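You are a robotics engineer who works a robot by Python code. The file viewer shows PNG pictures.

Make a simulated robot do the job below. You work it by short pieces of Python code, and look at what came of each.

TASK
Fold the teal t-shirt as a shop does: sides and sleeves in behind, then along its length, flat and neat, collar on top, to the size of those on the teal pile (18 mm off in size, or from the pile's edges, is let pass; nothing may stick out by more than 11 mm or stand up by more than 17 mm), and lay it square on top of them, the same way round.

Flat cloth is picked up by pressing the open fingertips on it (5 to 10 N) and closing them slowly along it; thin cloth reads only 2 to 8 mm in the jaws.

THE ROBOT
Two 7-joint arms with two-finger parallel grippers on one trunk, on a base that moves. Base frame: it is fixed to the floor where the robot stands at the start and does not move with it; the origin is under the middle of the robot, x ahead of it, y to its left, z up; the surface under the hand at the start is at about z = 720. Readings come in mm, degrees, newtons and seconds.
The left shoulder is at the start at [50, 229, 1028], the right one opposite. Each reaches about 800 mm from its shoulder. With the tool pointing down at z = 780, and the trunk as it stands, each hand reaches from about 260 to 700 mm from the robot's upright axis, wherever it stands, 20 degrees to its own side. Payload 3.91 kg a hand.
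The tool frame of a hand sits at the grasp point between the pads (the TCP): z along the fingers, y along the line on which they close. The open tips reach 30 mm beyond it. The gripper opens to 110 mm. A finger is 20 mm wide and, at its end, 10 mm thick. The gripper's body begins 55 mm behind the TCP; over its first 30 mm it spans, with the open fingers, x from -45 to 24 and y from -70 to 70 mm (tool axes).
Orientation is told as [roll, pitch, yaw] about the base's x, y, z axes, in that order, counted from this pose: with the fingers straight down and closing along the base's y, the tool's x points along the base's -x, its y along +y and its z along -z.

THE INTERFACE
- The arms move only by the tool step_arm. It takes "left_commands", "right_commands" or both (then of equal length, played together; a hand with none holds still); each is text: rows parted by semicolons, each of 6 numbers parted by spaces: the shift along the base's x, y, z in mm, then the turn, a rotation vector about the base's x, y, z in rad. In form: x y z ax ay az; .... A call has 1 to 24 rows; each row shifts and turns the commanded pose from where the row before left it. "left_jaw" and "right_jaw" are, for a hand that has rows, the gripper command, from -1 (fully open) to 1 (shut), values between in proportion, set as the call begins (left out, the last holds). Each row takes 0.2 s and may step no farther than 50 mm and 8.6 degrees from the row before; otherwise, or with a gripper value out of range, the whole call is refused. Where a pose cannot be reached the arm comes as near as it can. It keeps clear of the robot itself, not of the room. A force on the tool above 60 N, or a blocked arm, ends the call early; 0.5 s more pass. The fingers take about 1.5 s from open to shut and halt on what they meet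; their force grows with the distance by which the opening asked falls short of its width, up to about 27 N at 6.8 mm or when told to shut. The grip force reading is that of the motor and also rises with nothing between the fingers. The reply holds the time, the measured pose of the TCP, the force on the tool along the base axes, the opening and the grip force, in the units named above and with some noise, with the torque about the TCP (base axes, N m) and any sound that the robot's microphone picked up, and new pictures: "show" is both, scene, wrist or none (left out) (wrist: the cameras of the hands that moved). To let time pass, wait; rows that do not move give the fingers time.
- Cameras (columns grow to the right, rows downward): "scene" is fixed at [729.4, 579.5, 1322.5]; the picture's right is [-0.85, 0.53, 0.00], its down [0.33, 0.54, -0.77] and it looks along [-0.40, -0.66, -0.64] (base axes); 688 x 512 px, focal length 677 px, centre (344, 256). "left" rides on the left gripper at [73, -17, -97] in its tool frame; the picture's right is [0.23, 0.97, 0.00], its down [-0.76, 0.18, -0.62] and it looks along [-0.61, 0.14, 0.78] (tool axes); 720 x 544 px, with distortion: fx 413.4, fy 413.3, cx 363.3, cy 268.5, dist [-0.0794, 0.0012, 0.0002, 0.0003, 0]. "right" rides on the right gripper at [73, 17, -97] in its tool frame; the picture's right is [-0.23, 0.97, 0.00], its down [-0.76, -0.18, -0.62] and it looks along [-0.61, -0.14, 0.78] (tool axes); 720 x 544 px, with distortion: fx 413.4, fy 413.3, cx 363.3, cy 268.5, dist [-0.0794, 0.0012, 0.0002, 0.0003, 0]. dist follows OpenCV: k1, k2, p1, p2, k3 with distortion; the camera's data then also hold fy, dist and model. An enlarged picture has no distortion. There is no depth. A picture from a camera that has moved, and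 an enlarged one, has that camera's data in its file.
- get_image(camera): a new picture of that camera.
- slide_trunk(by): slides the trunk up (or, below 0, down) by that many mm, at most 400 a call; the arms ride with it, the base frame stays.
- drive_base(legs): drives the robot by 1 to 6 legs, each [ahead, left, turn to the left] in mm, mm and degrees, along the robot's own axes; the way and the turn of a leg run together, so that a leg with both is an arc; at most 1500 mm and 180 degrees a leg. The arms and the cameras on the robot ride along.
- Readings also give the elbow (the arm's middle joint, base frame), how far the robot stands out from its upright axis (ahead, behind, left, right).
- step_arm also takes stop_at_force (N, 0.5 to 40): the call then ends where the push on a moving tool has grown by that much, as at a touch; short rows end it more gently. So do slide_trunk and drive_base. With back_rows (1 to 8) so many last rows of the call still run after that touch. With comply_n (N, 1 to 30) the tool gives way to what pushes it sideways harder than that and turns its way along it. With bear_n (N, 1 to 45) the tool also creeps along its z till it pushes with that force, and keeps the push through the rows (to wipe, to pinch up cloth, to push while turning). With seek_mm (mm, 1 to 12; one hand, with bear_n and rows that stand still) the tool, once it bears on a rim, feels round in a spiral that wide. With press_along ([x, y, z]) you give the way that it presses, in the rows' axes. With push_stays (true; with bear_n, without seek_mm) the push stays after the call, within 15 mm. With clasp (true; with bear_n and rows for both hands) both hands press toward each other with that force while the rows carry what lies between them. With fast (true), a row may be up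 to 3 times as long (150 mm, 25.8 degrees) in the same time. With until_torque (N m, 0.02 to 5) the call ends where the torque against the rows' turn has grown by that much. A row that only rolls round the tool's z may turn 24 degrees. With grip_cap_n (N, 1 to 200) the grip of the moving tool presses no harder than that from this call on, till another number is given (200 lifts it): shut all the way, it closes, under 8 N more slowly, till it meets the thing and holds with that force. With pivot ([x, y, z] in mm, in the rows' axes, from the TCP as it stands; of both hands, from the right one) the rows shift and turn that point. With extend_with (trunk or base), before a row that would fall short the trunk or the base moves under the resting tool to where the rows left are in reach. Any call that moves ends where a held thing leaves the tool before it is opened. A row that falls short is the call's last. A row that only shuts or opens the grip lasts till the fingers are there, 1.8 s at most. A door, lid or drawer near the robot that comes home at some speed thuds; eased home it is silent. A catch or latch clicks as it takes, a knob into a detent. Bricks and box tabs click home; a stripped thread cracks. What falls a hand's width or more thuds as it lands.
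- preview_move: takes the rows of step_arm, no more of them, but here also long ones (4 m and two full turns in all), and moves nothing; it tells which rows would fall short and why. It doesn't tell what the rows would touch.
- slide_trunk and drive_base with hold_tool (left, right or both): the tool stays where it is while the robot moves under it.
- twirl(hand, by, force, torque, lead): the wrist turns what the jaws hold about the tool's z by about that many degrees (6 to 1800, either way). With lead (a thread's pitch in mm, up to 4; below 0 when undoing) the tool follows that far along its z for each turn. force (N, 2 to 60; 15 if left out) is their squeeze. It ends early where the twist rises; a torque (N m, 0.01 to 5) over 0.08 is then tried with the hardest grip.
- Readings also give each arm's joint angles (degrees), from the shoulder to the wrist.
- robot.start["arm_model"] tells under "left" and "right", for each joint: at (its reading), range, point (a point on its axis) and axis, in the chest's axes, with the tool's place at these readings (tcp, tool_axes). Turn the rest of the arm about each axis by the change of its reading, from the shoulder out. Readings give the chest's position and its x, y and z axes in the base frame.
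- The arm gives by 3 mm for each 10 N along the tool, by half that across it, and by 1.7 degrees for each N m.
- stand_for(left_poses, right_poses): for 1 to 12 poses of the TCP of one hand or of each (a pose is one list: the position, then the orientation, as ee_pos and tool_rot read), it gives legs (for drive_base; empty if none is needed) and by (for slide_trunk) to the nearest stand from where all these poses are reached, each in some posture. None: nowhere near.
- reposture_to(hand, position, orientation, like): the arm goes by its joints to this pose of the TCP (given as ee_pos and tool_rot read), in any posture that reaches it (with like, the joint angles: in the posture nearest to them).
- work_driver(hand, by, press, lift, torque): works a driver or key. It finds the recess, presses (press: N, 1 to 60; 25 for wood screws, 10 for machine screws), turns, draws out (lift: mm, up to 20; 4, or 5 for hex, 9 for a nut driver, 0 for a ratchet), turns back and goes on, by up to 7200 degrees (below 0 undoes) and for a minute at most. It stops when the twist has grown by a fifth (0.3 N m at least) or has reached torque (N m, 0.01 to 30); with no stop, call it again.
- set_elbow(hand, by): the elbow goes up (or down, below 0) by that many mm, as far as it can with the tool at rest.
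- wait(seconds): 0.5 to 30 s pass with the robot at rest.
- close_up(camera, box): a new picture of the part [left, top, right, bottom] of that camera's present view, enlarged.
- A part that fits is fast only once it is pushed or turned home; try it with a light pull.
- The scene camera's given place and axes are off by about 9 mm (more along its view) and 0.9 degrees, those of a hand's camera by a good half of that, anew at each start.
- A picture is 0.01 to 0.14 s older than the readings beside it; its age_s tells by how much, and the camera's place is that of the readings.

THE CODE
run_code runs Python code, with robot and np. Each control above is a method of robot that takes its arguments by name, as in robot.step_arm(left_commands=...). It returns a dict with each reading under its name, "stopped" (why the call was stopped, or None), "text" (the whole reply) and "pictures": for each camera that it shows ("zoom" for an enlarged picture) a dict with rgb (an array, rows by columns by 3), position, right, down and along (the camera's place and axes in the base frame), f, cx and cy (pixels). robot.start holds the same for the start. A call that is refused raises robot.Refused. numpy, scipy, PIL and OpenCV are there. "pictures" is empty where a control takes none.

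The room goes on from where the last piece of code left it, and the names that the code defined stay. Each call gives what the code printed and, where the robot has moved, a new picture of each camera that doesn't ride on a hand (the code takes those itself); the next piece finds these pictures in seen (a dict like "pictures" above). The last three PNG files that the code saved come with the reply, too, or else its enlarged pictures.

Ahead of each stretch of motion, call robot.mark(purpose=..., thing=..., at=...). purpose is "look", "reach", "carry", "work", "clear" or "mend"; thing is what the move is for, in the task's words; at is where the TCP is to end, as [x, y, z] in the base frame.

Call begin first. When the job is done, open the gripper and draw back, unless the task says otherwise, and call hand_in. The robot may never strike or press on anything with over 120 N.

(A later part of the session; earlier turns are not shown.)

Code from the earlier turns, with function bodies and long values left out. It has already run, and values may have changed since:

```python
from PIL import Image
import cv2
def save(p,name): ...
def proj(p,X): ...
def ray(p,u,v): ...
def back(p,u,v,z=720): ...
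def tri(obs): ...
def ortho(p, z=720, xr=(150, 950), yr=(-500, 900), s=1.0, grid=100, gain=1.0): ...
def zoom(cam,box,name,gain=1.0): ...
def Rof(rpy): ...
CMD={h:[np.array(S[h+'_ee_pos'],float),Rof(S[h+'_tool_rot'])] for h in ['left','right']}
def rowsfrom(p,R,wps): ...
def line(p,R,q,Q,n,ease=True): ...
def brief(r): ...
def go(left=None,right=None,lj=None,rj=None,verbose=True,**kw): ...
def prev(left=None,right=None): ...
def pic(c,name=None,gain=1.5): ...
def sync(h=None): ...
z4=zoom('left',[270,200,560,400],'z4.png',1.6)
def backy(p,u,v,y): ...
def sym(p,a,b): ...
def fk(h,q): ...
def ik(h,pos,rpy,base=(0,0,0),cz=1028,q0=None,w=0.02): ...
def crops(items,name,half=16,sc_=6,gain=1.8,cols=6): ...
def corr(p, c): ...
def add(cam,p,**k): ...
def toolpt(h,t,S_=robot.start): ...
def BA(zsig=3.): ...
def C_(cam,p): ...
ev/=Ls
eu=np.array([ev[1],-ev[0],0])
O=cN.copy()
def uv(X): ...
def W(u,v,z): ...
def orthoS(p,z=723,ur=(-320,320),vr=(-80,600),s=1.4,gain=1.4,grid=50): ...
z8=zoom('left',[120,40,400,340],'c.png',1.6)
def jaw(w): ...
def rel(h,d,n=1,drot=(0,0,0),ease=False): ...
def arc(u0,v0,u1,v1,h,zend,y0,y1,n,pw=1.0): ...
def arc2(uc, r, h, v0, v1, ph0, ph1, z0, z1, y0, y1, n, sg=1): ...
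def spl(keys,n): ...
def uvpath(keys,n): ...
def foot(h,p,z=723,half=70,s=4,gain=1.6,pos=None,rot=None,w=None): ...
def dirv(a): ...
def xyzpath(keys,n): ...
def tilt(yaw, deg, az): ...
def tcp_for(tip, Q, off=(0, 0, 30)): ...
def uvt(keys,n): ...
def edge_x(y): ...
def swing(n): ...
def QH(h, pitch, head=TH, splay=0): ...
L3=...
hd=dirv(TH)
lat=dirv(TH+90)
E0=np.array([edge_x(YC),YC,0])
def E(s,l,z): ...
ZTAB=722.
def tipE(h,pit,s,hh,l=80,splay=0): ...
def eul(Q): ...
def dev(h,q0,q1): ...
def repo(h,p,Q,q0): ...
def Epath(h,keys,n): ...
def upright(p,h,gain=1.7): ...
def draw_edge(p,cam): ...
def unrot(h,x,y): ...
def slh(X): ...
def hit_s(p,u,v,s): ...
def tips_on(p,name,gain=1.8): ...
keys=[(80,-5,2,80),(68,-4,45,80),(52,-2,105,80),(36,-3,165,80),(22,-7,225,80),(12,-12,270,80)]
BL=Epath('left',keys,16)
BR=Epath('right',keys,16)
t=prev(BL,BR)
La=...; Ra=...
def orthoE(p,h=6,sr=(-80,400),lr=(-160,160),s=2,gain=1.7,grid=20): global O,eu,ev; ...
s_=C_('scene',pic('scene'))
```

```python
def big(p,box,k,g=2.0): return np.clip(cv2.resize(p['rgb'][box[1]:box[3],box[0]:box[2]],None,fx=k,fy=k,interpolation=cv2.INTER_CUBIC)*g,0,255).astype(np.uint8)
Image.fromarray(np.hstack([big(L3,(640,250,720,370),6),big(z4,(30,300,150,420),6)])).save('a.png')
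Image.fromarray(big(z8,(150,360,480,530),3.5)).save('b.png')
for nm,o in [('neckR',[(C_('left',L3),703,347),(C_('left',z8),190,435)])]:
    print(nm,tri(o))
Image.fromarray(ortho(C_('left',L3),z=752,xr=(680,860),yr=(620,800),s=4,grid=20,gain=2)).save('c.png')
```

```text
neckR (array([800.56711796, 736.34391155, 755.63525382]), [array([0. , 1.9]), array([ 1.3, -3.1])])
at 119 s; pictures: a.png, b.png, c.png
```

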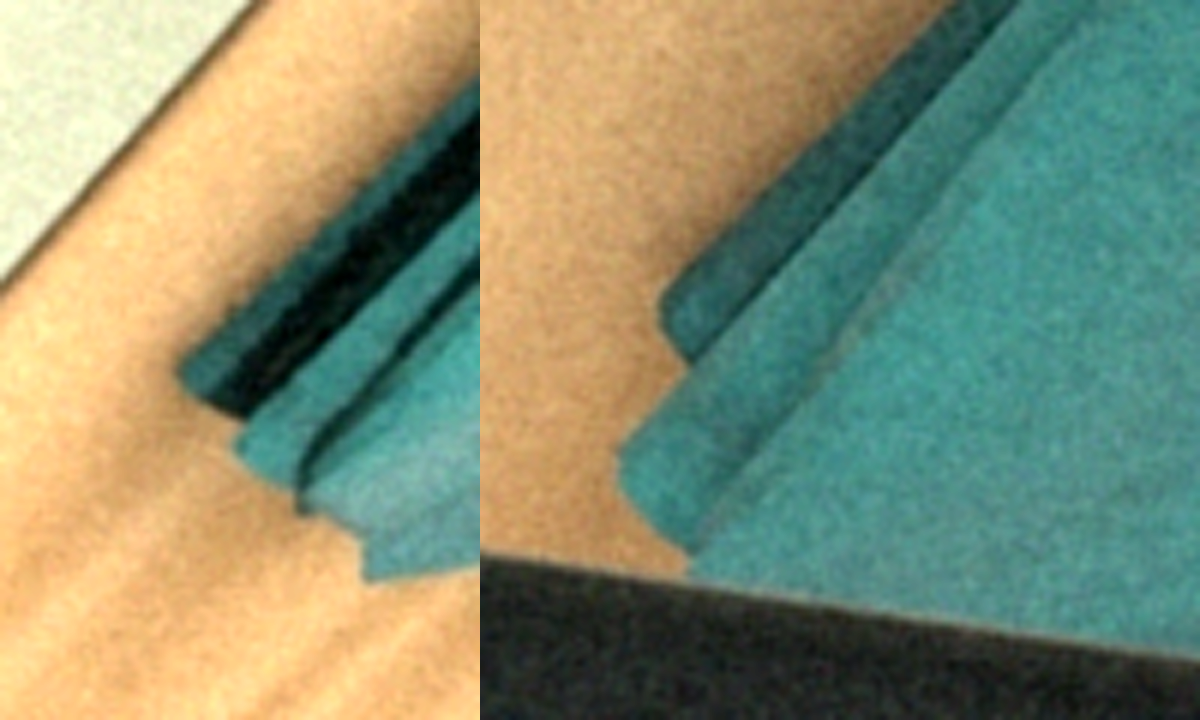

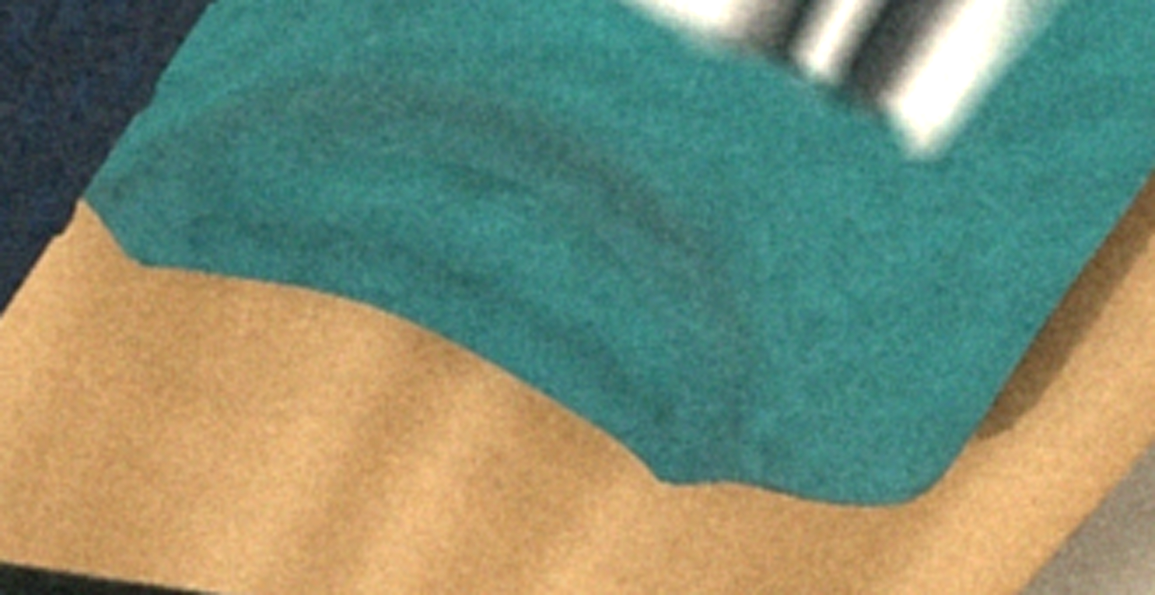

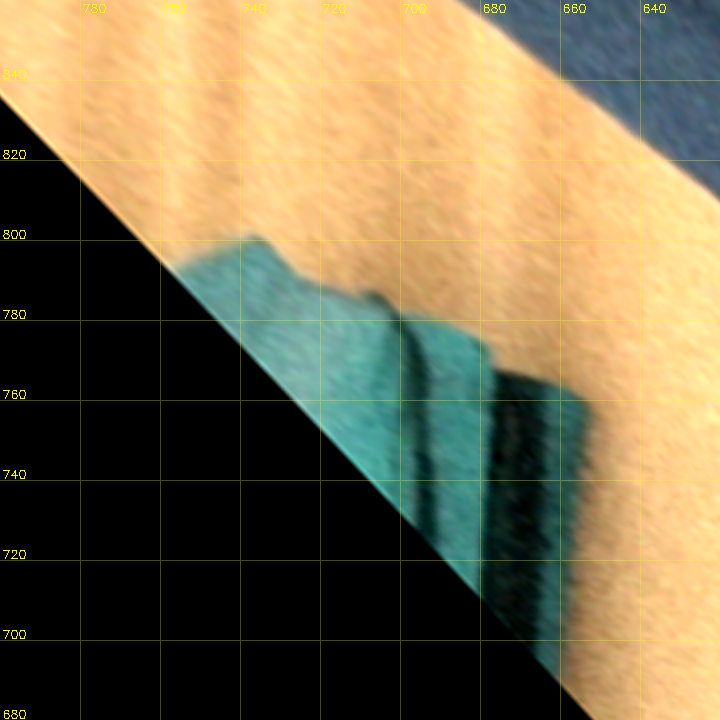

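```python
keys=[(12,-12,270,80),(14,-42,270,80),(16,-72,269,80)]
BL=Epath('left',keys,6); BR=Epath('right',keys,6)
t=prev(BL,BR); print(t)
if 'every row' in t:
    r=go(BL,BR,1,1); print(r['left_joint angles'],r['right_joint angles'],r['chest position'])
    s_=C_('scene',pic('scene')); La=pic('left'); Ra=pic('right')
    Image.fromarray(np.hstack([orthoE(p,h=5,sr=(-60,300),lr=(-130,130),s=1.8) for p in [s_,C_('left',La),C_('right',Ra)]])).save('a.png')
```

```text
every row is in reach
t=120.8 stopped=None
 left pos [ 277.6  359.8 1019.9] rot [ 15.9  -0.1 -92.8] F [ 0.6 -0.2 -1. ] w 3.6 gf 26.9
 right pos [ 268.8  199.8 1020. ] rot [-16.1  -0.2  87.2] F [ 0.1 -0.1  0.2] w 3.6 gf 26.3
[112.5, 32.6, -76.5, 121.0, 103.8, -100.7, -2.2] [114.2, 30.5, -77.6, 121.4, 104.9, -100.8, 5.8] [-72.1, 276.4, 1027.5]
at 121 s; pictures: scene, a.png
```

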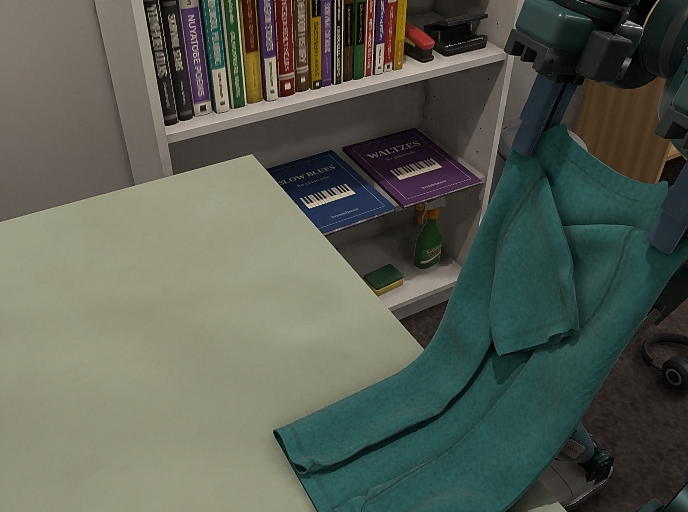

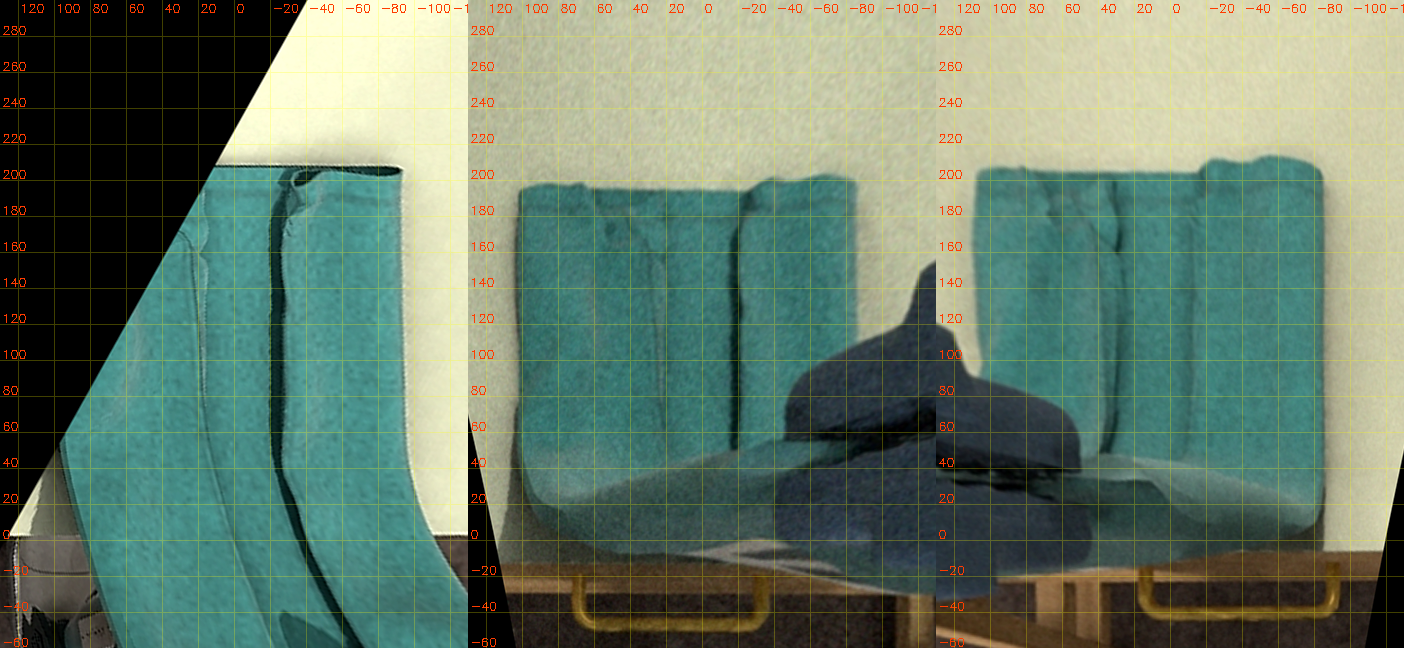

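```python
keys=[(16,-72,269,80),(10,-44,238,80),(4,-14,206,80),(1,26,175,80),(0,68,137,80),(0,108,95,80),(-2,138,60,80)]
BL=Epath('left',keys,15); BR=Epath('right',keys,15)
t=prev(BL+[tipE('left',-6,167,24)],BR+[tipE('right',-6,167,24)]); print(t)
if 'every row' in t:
    robot.mark(purpose='work',thing='fold the teal t-shirt along its length',at=list(tipE('right',-6,167,24)[0]))
    r=go(BL,BR,1,1); print(r['left_joint angles'],r['right_joint angles'],r['chest position'])
    s_=C_('scene',pic('scene')); La=pic('left'); Ra=pic('right')
    Image.fromarray(np.hstack([upright(La,'left'),upright(Ra,'right')])).save('b.png')
    Image.fromarray(np.hstack([orthoE(p,h=5,sr=(-60,300),lr=(-130,130),s=1.8) for p in [s_,C_('left',La),C_('right',Ra)]])).save('a.png')
```

```text
every row is in reach
t=124.7 stopped=None
 left pos [496.2 349.1 811.4] rot [ -1.7  -0.1 -92.7] F [-0.2 -0.5 -0.4] w 3.6 gf 27.4
 right pos [487.3 188.9 811.7] rot [ 1.9 -0.2 87. ] F [0.  0.3 0.3] w 3.6 gf 26.7
[87.9, 13.1, -91.0, 60.4, 90.1, -88.8, -45.4] [88.5, 16.8, -92.1, 65.2, 91.4, -88.2, -38.6] [-72.3, 276.2, 1025.5]
at 125 s; pictures: scene, b.png, a.png
```

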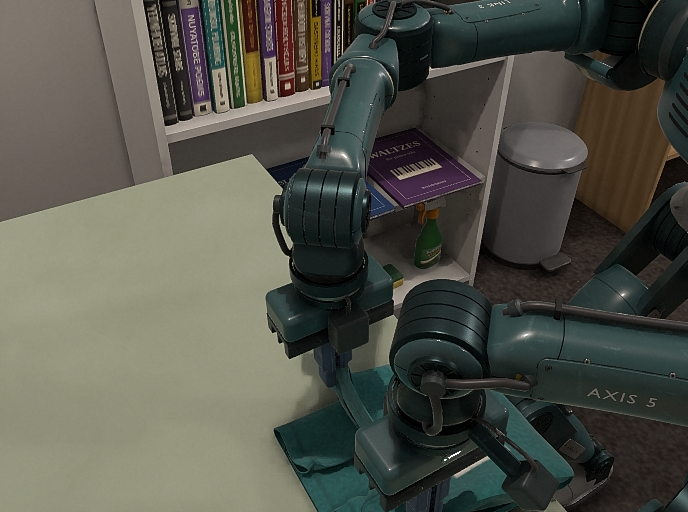

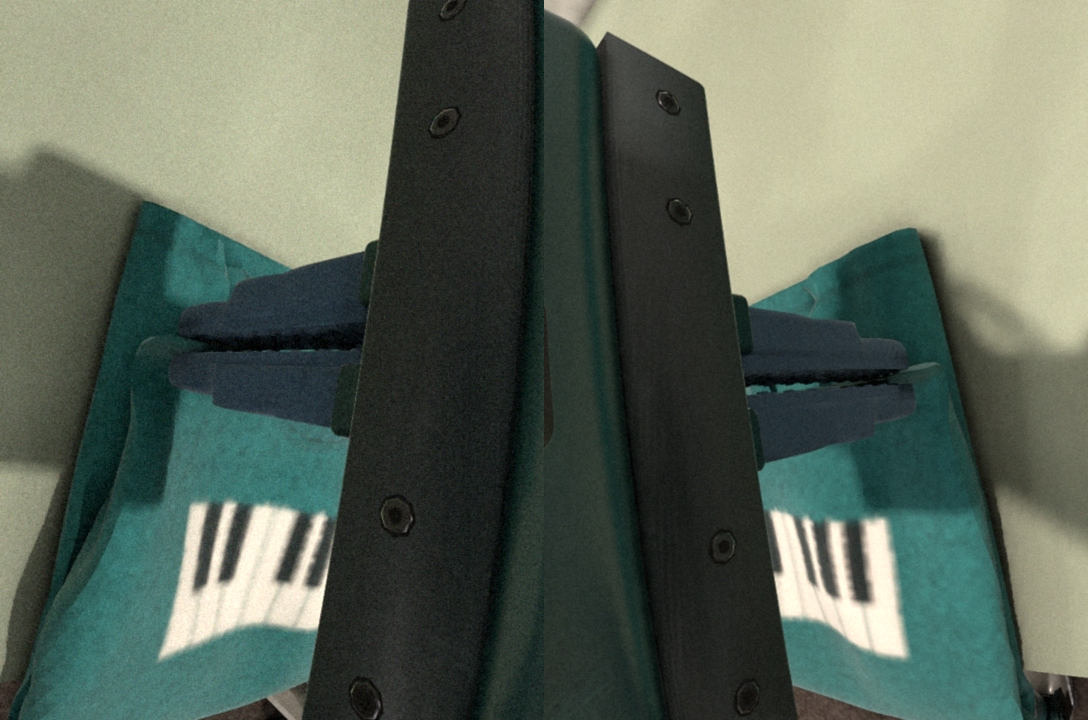

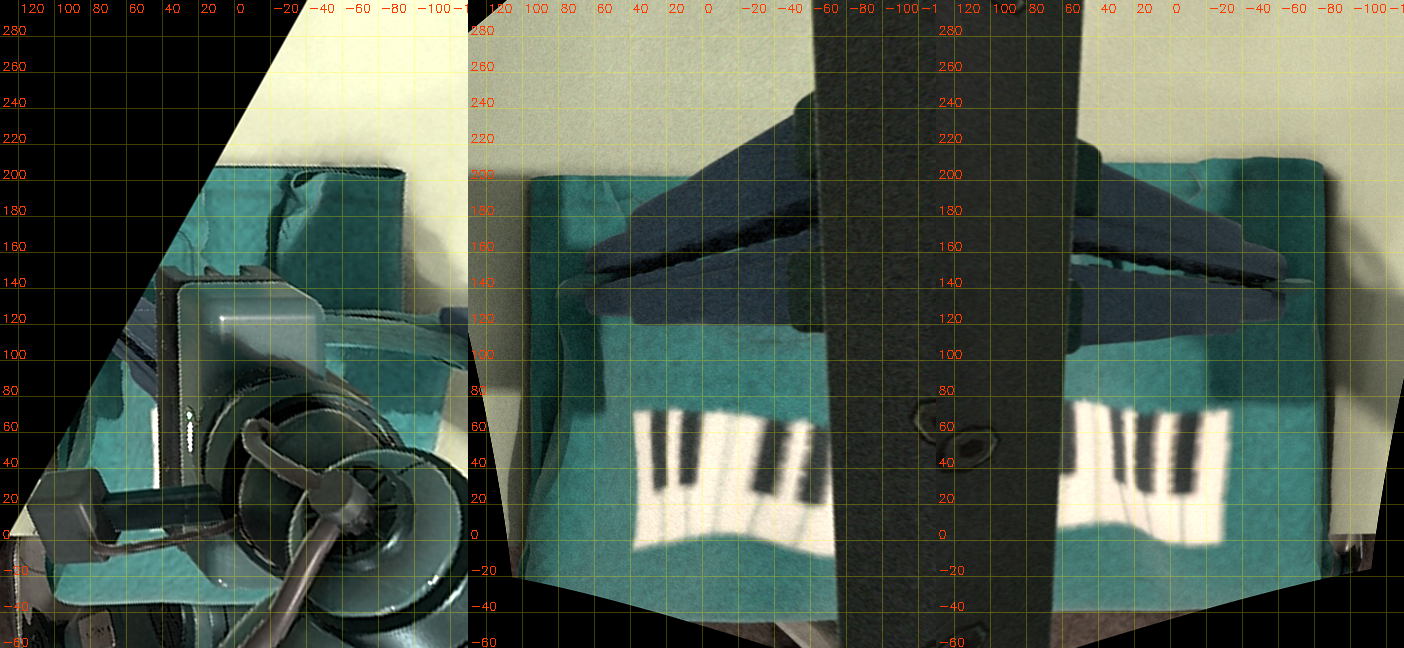

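```python
BL=Epath('left',[(-2,138,60,80),(-4,155,39,82),(-6,166,22,83)],5); BR=Epath('right',[(-2,138,60,80),(-4,155,39,78),(-6,167,22,77)],5)
t=prev(BL,BR); print(t)
if 'every row' in t:
    r=go(BL,BR,1,1); print(r['left_joint angles'],r['right_joint angles'],r['chest position'])
    s_=C_('scene',pic('scene')); La=pic('left'); Ra=pic('right')
    Image.fromarray(np.hstack([upright(La,'left'),upright(Ra,'right')])).save('b.png')
    Image.fromarray(np.hstack([orthoE(p,h=8,sr=(-60,300),lr=(-130,130),s=1.8) for p in [s_,C_('left',La),C_('right',Ra)]])).save('a.png')
    zs=zoom('scene',[260,340,600,512],'c.png',1.7)
```

```text
every row is in reach
t=128.4 stopped=None
 left pos [526.5 350.1 774.2] rot [ -6.    0.2 -92.7] F [-0.9 -0.6  1.4] w 3.6 gf 27.6
 right pos [518.3 191.2 774.2] rot [ 5.9 -0.1 87.1] F [0.  0.3 0.9] w 3.6 gf 27.2
[84.0, 2.1, -91.0, 35.4, 90.4, -89.7, -59.3] [84.4, 7.2, -91.9, 43.5, 91.9, -88.7, -50.8] [-72.4, 276.1, 1025.6]
at 130 s; pictures: scene, b.png, a.png, c.png
```

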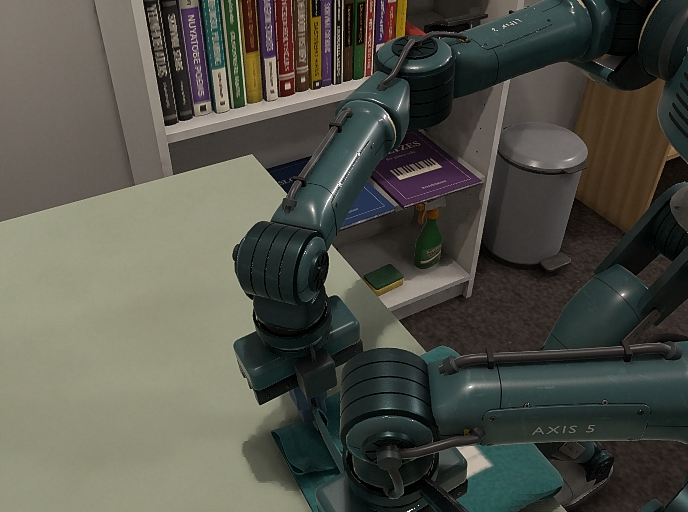

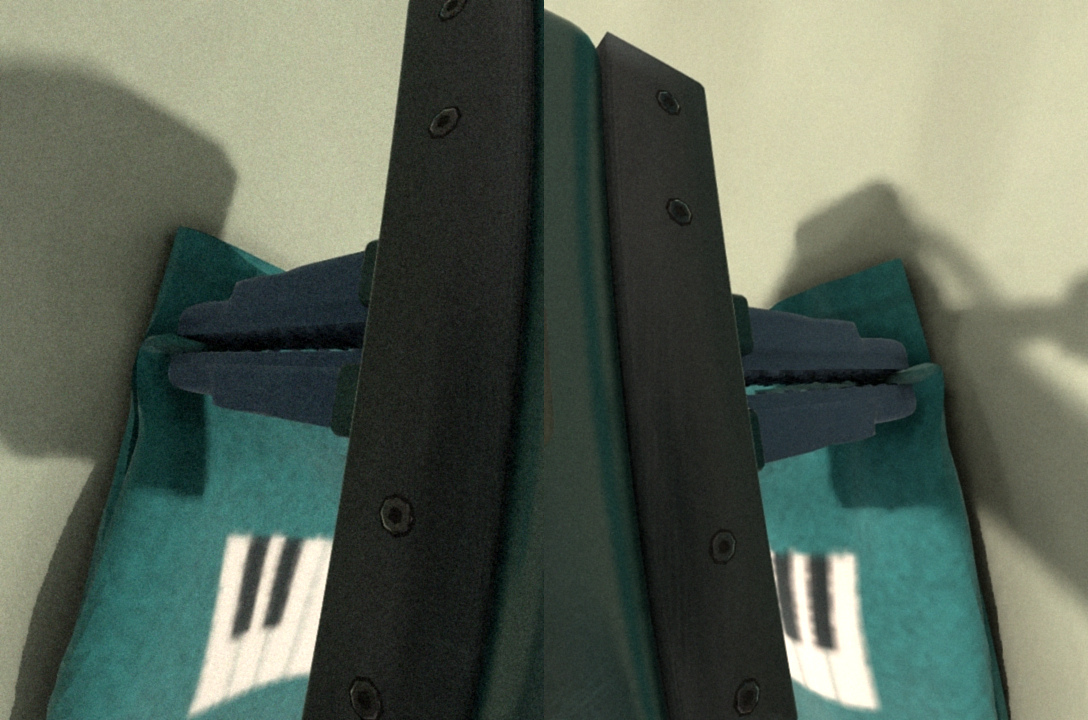

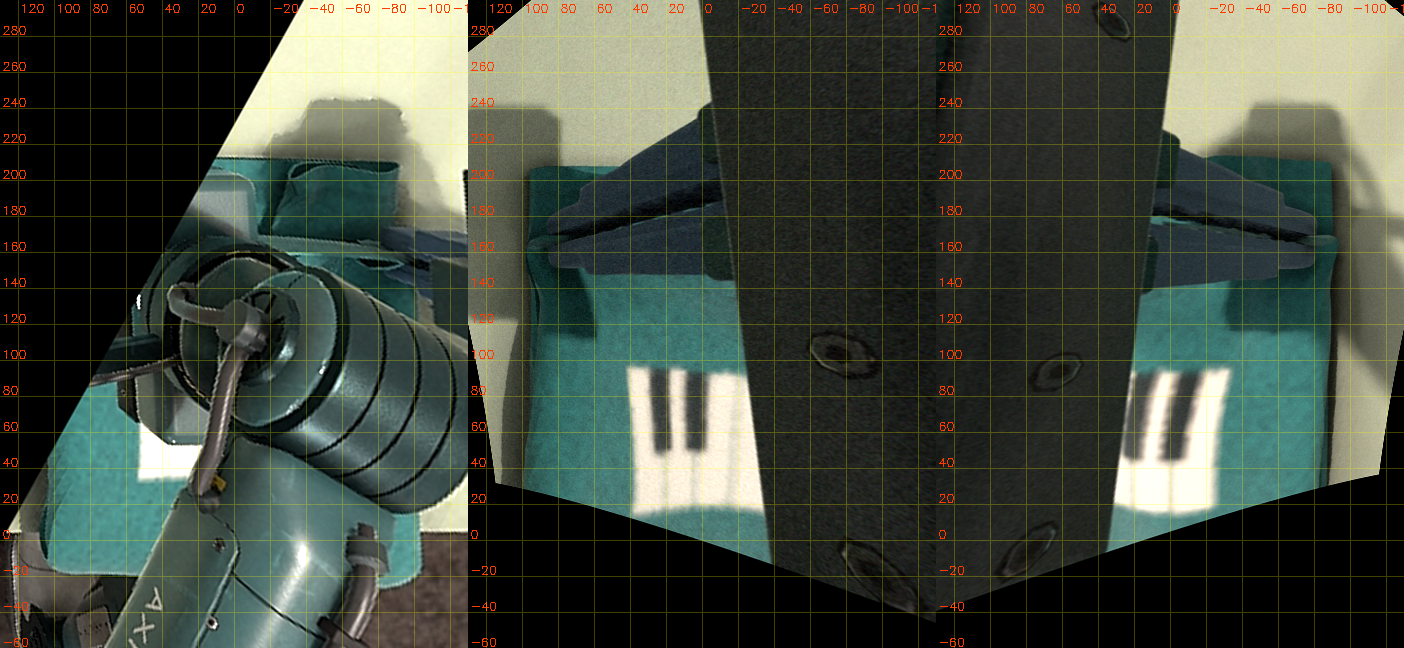

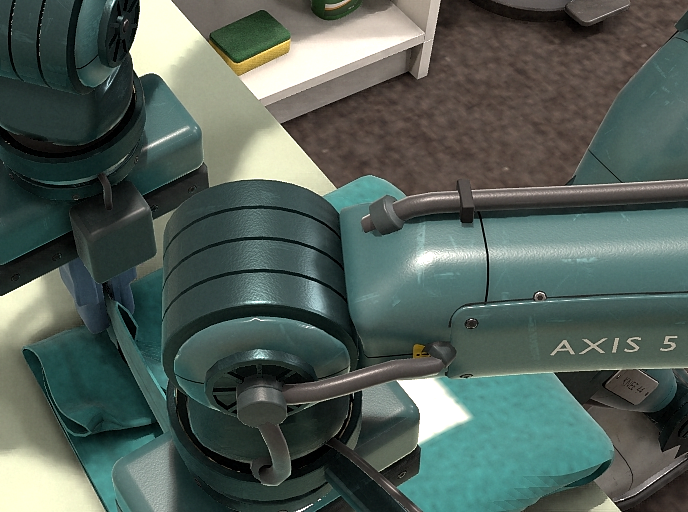

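```python
def brushkeys(l0,sg):
    return [(-6,167,22,l0),(-3,171,20,l0),(3,186,20,l0-2),(9,204,21.5,l0-6),(14,224,23,l0-10),(18,243,25,l0-12),(20,252,42,l0-10),(22,250,85,l0)]
BL=Epath('left',brushkeys(83,1),14); BR=Epath('right',brushkeys(77,-1),14)
t=prev(BL,BR); print(t)
if 'every row' in t:
    robot.mark(purpose='clear',thing='shoulders of the teal t-shirt',at=list(BR[-1][0]))
    r=go(BL,BR,jaw(25),jaw(25)); print(r['left_joint angles'],r['right_joint angles'],r['chest position'])
    s_=C_('scene',pic('scene')); La=pic('left'); Ra=pic('right')
    Image.fromarray(np.hstack([upright(La,'left'),upright(Ra,'right')])).save('b.png')
    Image.fromarray(np.hstack([orthoE(p,h=14,sr=(-60,300),lr=(-130,130),s=1.8) for p in [s_,C_('left',La),C_('right',Ra)]])).save('a.png')
```

```text
every row is in reach
t=135.7 stopped=None
 left pos [596.5 347.1 834.8] rot [ 22.1   0.2 -92.8] F [ 0.7 -0.3 -0.7] w 24.8 gf 0.0
 right pos [587.2 186.9 835. ] rot [-22.   -0.1  87. ] F [ 0.  -0.2  0. ] w 24.5 gf 0.1
[90.2, 8.8, -94.7, 50.4, 78.4, -69.7, -48.3] [90.9, 12.6, -95.8, 56.1, 77.2, -71.0, -40.3] [-72.1, 276.4, 1028.4]
at 136 s; pictures: scene, b.png, a.png
```

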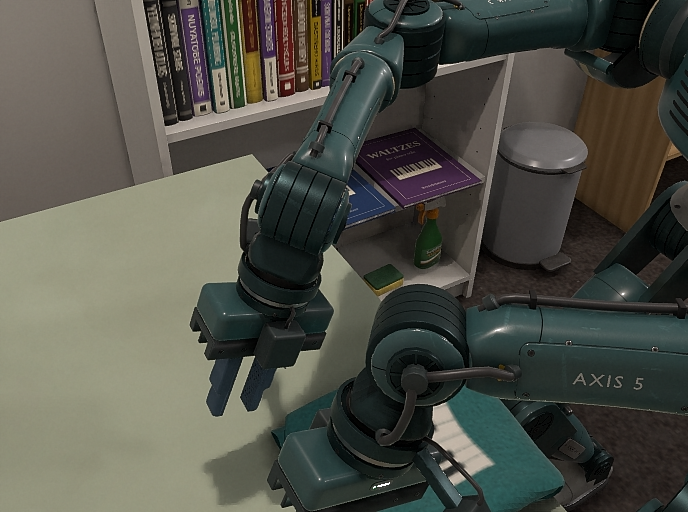

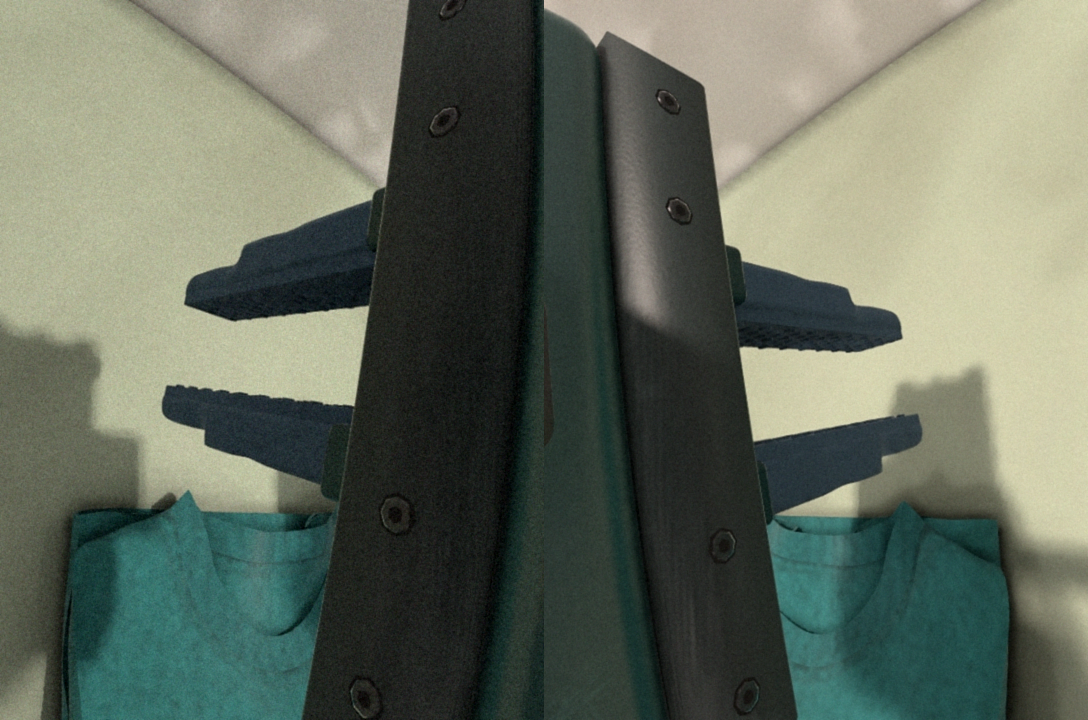

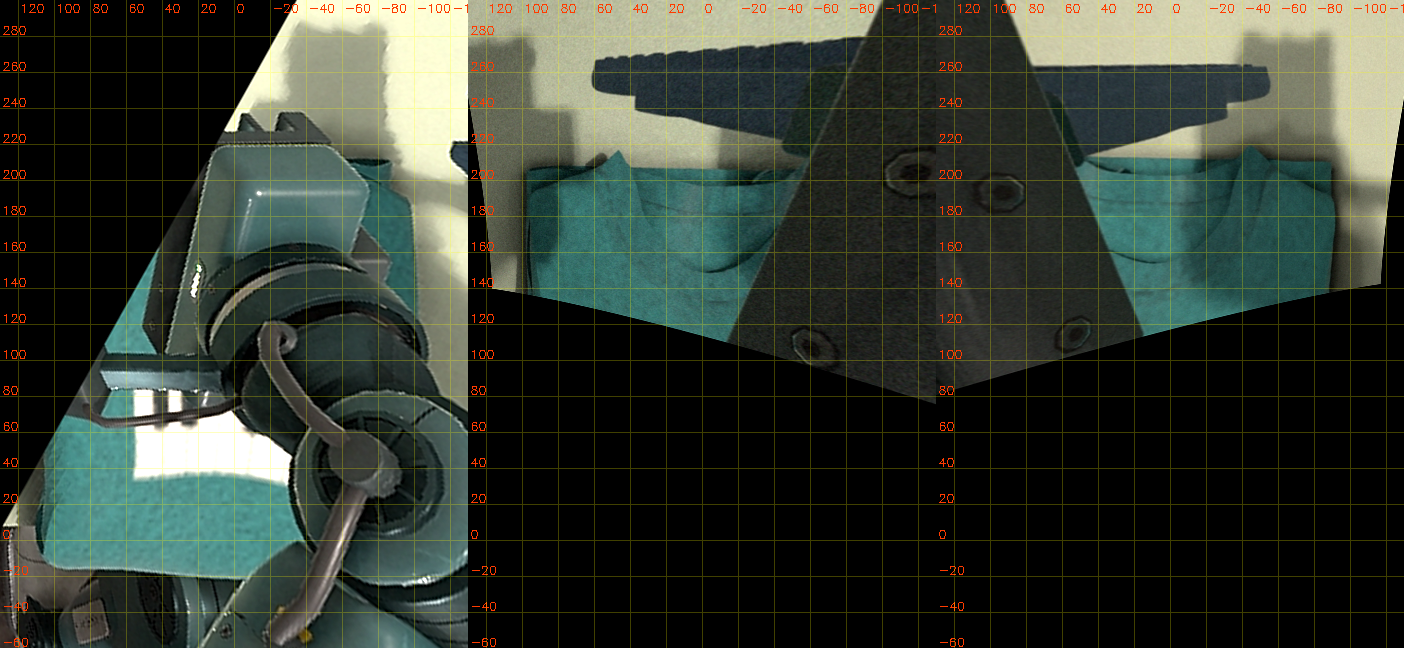

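```python
zl=zoom('left',[0,30,270,350],'a.png',2.0); zr=zoom('right',[450,30,720,350],'b.png',2.0); zs=zoom('scene',[400,370,590,512],'c.png',1.7)
L5,R5=La,Ra
```

```text
at 136 s; pictures: a.png, b.png, c.png
```

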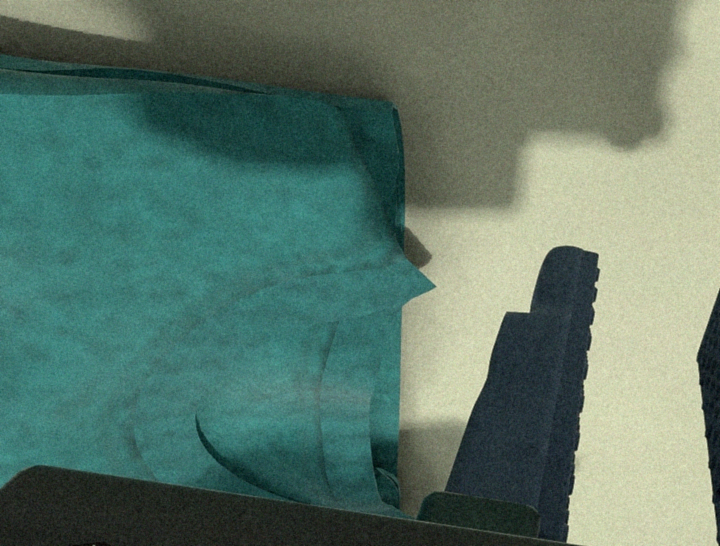

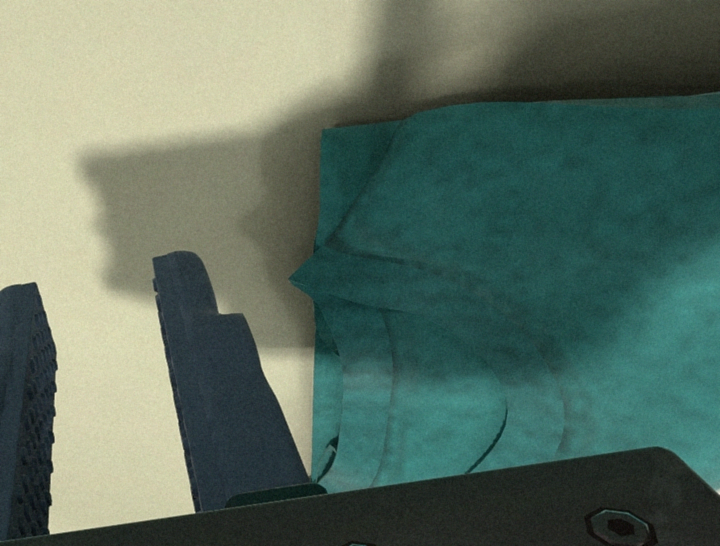

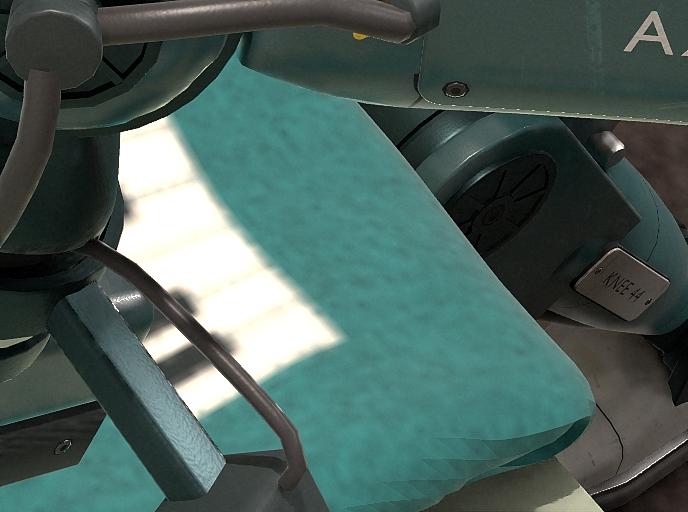

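```python
def k2(l0): return [(22,250,85,l0),(14,185,85,l0-4),(6,110,68,l0-10),(0,62,42,l0-13),(0,56,24,l0-13)]
BL=Epath('left',k2(83),10); BR=Epath('right',k2(77),10)
t=prev(BL,BR); print(t)
if 'every row' in t:
    robot.mark(purpose='reach',thing='folded teal t-shirt',at=list(BR[-1][0]))
    r=go(BL[:6],BR[:6]); L6=pic('left'); R6=pic('right')
    r=go(BL[6:],BR[6:],verbose=False)
    r=go(rel('left',[0,0,-2],1)*6,rel('right',[0,0,-2],1)*6,bear_n=4); sync()
    Image.fromarray(np.hstack([upright(L6,'left'),upright(R6,'right')])).save('b.png')
    Image.fromarray(np.hstack([orthoE(p,h=18,sr=(-60,300),lr=(-130,130),s=1.8) for p in [C_('left',L6),C_('right',R6)]])).save('a.png')
    La=pic('left'); Ra=pic('right')
    Image.fromarray(np.hstack([upright(La,'left'),upright(Ra,'right')])).save('c.png')
```

```text
every row is in reach
t=137.5 stopped=None
 left pos [441.1 343.3 809.5] rot [  3.1  -0.1 -92.7] F [ 0.1 -0.4 -0.5] w 24.8 gf 0.0
 right pos [433.4 206.9 810. ] rot [-3.   0.  87.2] F [ 0.  -0.2  0.1] w 24.5 gf 0.0
t=141.1 stopped=None
 left pos [413.4 343.  766.2] rot [  0.3   0.  -92.7] F [ 0.1 -0.7  1.7] w 24.8 gf 0.0
 right pos [406.5 209.5 767.5] rot [-0.3  0.  87.2] F [-0.6  0.5  1.3] w 24.5 gf 0.0
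at 141 s; pictures: scene, b.png, a.png, c.png
```

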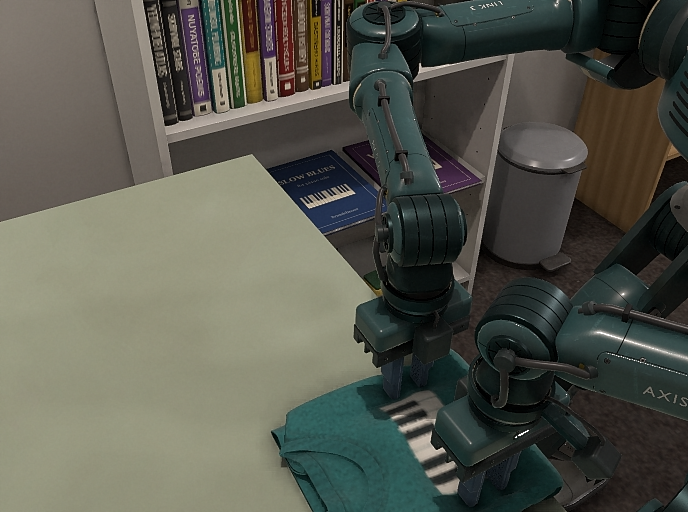

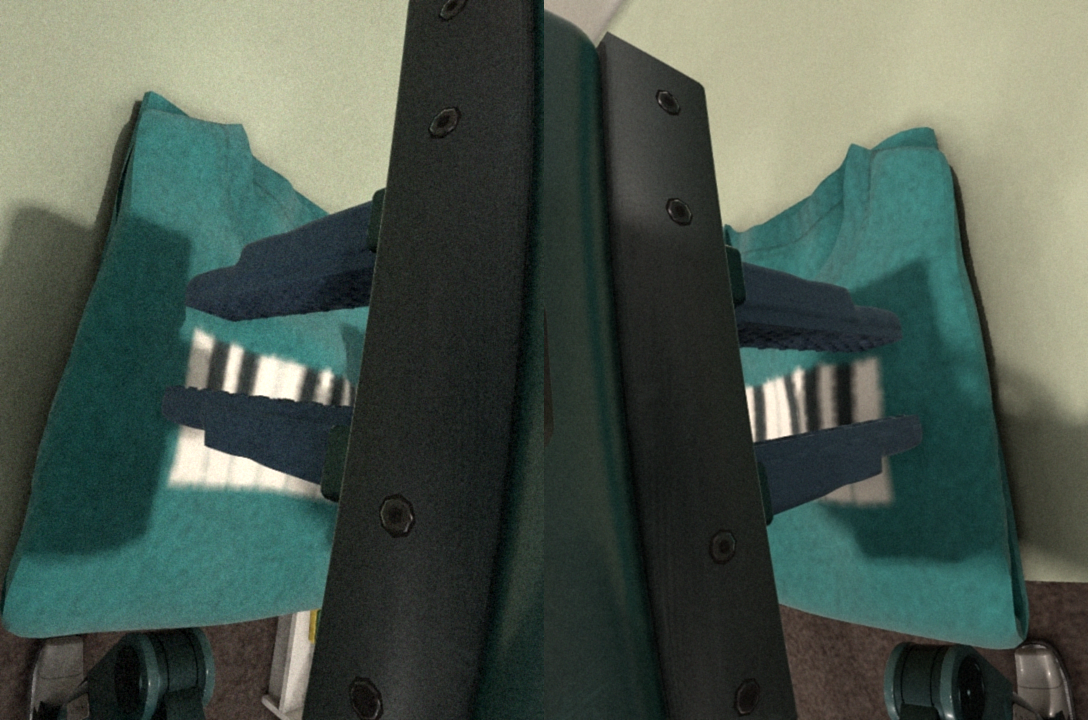

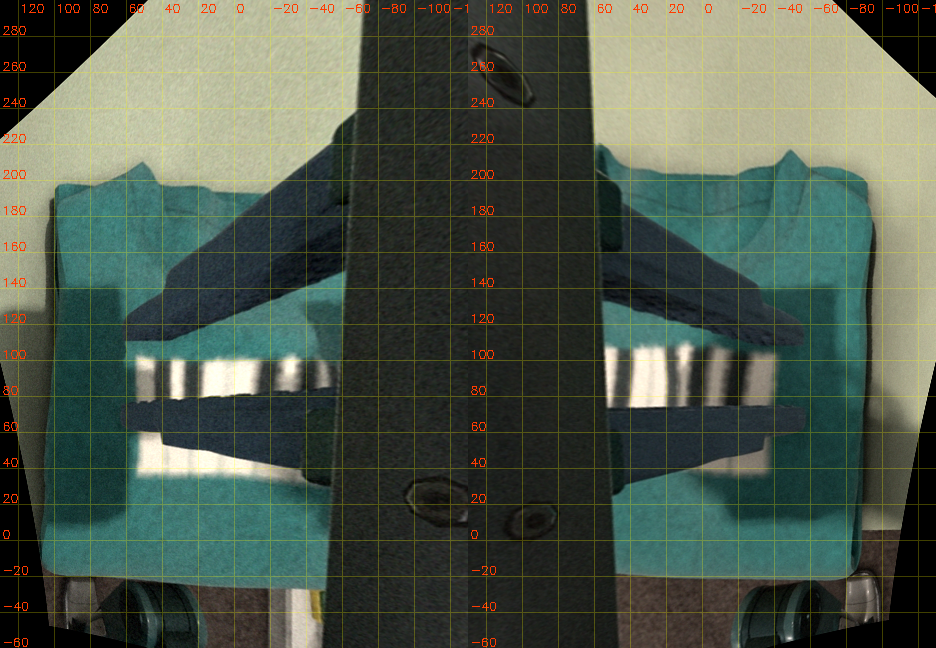

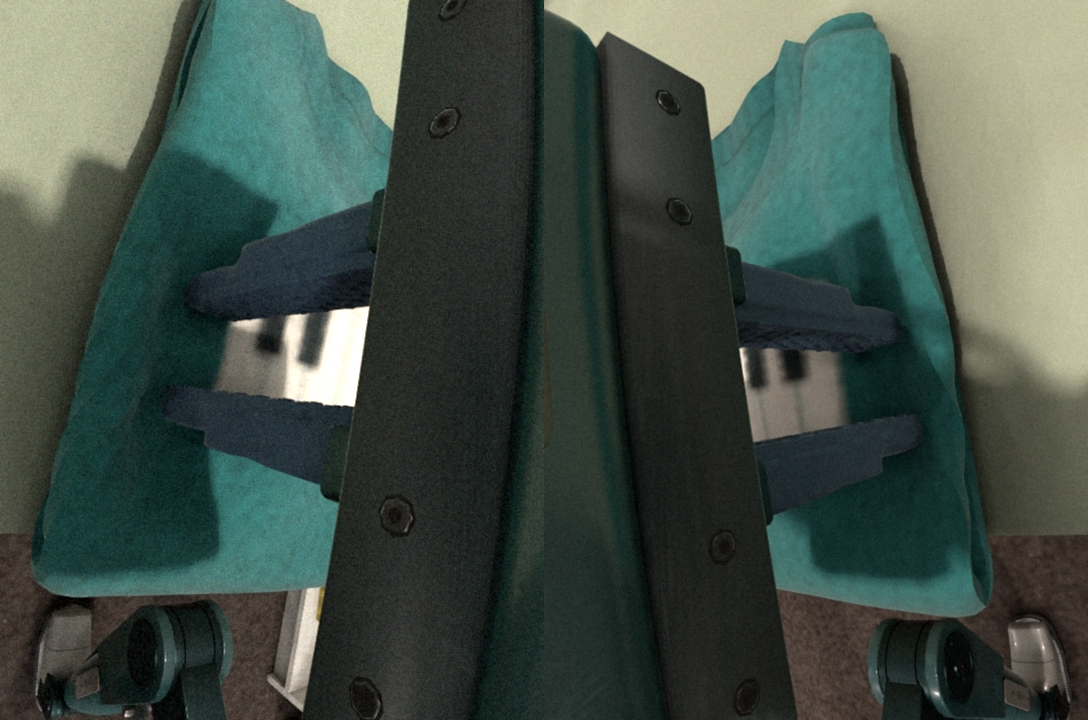

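```python
wl=rel('left',[0,0,0],1)*3; wr=rel('right',[0,0,0],1)*3
wl+=rel('left',-17*hd,4); wr+=rel('right',-17*hd,4)
robot.mark(purpose='work',thing='slide the folded teal t-shirt over the table edge',at=list(wr[-1][0]))
r=go(wl,wr,bear_n=5); sync()
def k3(l0,l1): return [(0,39,13,l0),(3,38,36,l0),(18,22,62,l0+4),(42,-5,66,l1+8),(66,-45,50,l1+6),(84,-66,26,l1+2),(93,-62,9,l1)]
BL=Epath('left',k3(70,66),16); BR=Epath('right',k3(64,60),16)
fin=lambda l1:[(93,-62,9,l1),(95,-4,7,l1)]
print(prev(BL+Epath('left',fin(66),4),BR+Epath('right',fin(60),4)))
La=pic('left'); Ra=pic('right')
Image.fromarray(np.hstack([upright(La,'left'),upright(Ra,'right')])).save('c.png')
```

```text
t=142.9 stopped=None
 left pos [396.5 343.6 763.8] rot [  0.5  -0.1 -92.7] F [ 1.6 -1.   4.3] w 24.5 gf 0.0
 right pos [390.1 210.8 764.6] rot [-0.5 -0.1 87.2] F [1.3 0.1 3.8] w 24.5 gf 0.1
right hand would fall short: row 13, 14, 15, 16 (row 13: the arm would meet the robot's body; short by 6.0 mm and 2.0 degrees; another posture of the arm reaches the last pose; with extend_with the robot looks for a place from which the rows are in reach)
at 143 s; pictures: scene, c.png
```

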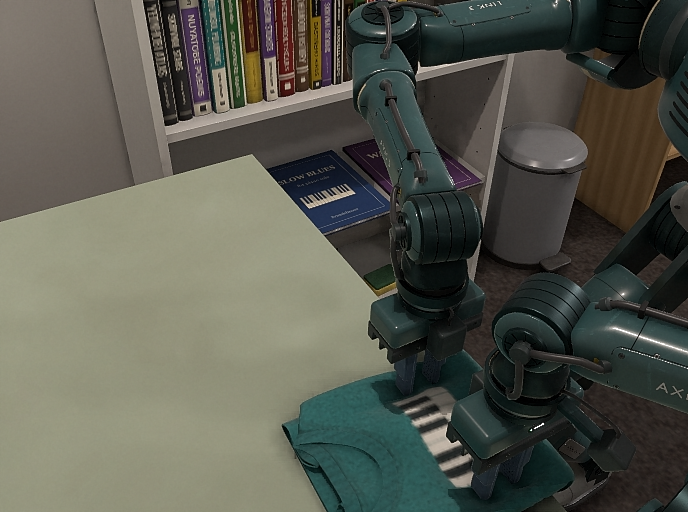

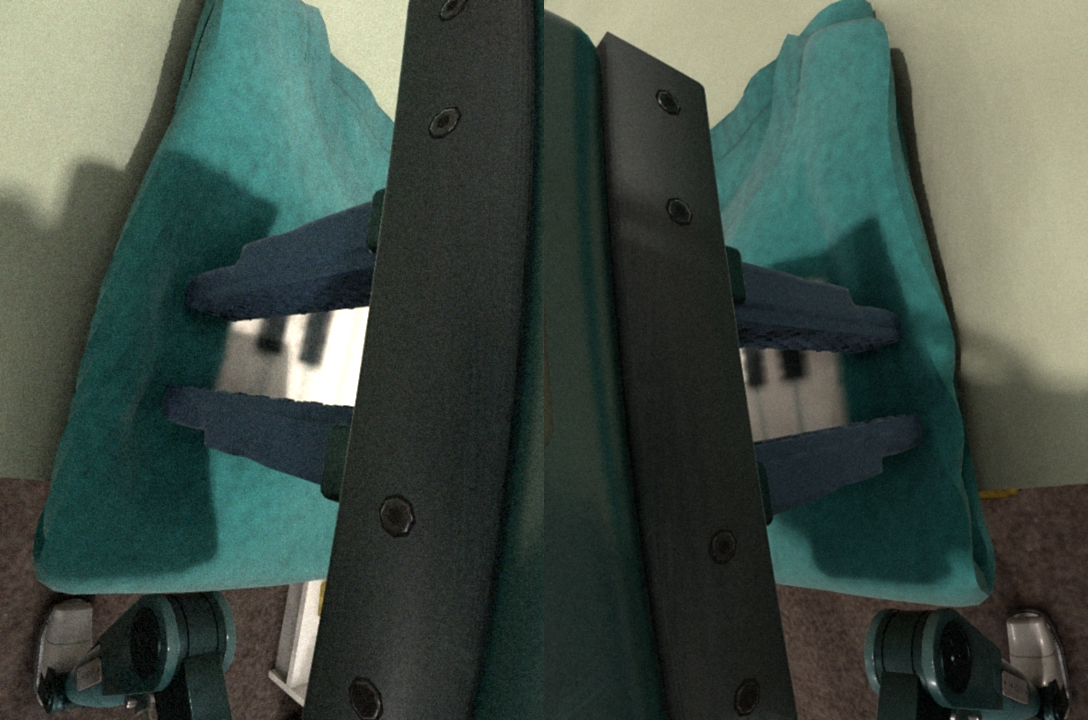

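```python
def k4(l0,off,pf): return [(0,39,13,l0),(2,39,36,l0),(16,34,62,l0+18),(38,18,70,108+off),(60,-4,56,130+off),(pf-8,-13,28,136+off),(pf,-13,9,132+off)]
def k5(off,pf,h): return [(pf,-13,9,132+off),(pf,-10,h,100+off),(pf,-5,h,68+off)]
for pf in [98,94,90,86]:
    BL=Epath('left',k4(70,3,pf),17)+Epath('left',k5(3,pf,5),6); BR=Epath('right',k4(64,-3,pf),17)+Epath('right',k5(-3,pf,7),6)
    print(pf,prev(BL,BR))
```

```text
98 every row is in reach
94 every row is in reach
90 every row is in reach
86 every row is in reach
at 143 s; pictures: scene
```

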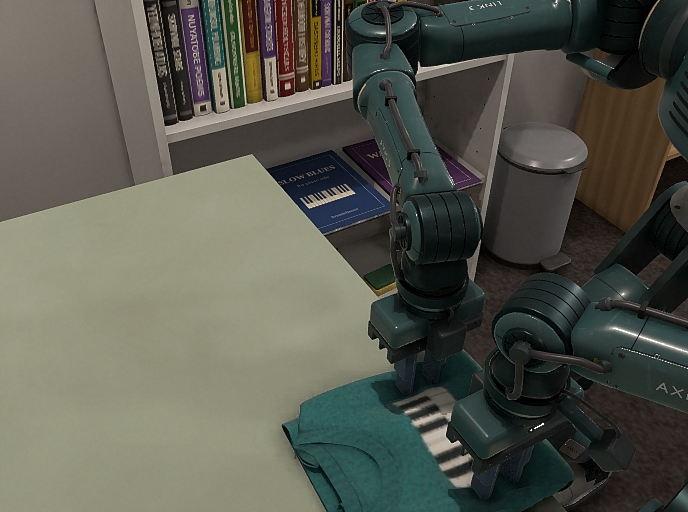

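```python
pf=98
def k4(l0,off,pf): return [(0,39,13,l0),(2,39,36,l0),(16,34,62,l0+18),(38,18,70,108+off),(60,-4,58,130+off),(pf-16,-14,34,136+off),(pf,-15,8,132+off)]
BL=Epath('left',k4(70,3,pf),19); BR=Epath('right',k4(64,-3,pf),19)
def maxstep(h,w):
    p,R=CMD[h]; m=[0,0]
    for q,Q in w: m=[max(m[0],np.linalg.norm(q-p)),max(m[1],np.degrees((Q*R.inv()).magnitude()))]; p,R=q,Q
    return np.round(m,1)
print(maxstep('left',BL),maxstep('right',BR)); t=prev(BL,BR); print(t)
if 'every row' in t:
    robot.mark(purpose='reach',thing='fold end of the folded teal t-shirt',at=list(tipE('right',pf,-7,7,65)[0]))
    r=go(BL[:3],BR[:3],verbose=False); r=go(BL[3:],BR[3:],jaw(72),jaw(72)); print(r['left_joint angles'],r['right_joint angles'],r['chest position'])
    La=pic('left'); Ra=pic('right'); s_=C_('scene',pic('scene'))
    Image.fromarray(np.hstack([upright(draw_edge(La,'left'),'left'),upright(draw_edge(Ra,'right'),'right')])).save('c.png')
    zs=zoom('scene',[260,320,620,512],'a.png',1.7)
    Image.fromarray(orthoE(s_,h=18,sr=(-80,260),lr=(-130,130),s=2.5)).save('b.png')
```

```text
[14.3  7.4] [14.3  7.4]
every row is in reach
t=147.7 stopped=None
 left pos [315.1 413.5 723.8] rot [ 97.4   0.1 -93. ] F [ 3.9  2.6 -4.8] w 72.0 gf 0.0
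 right pos [300.9 150.3 723.6] rot [-97.7   0.   87. ] F [-1.7 -2.2  1.4] w 72.0 gf 0.2
[47.2, 38.1, -117.4, 112.9, -63.2, -98.8, 25.7] [54.0, 27.8, -127.9, 112.1, -53.2, -115.4, 27.1] [-72.3, 276.3, 1028.4]
at 148 s; pictures: scene, c.png, a.png, b.png
```

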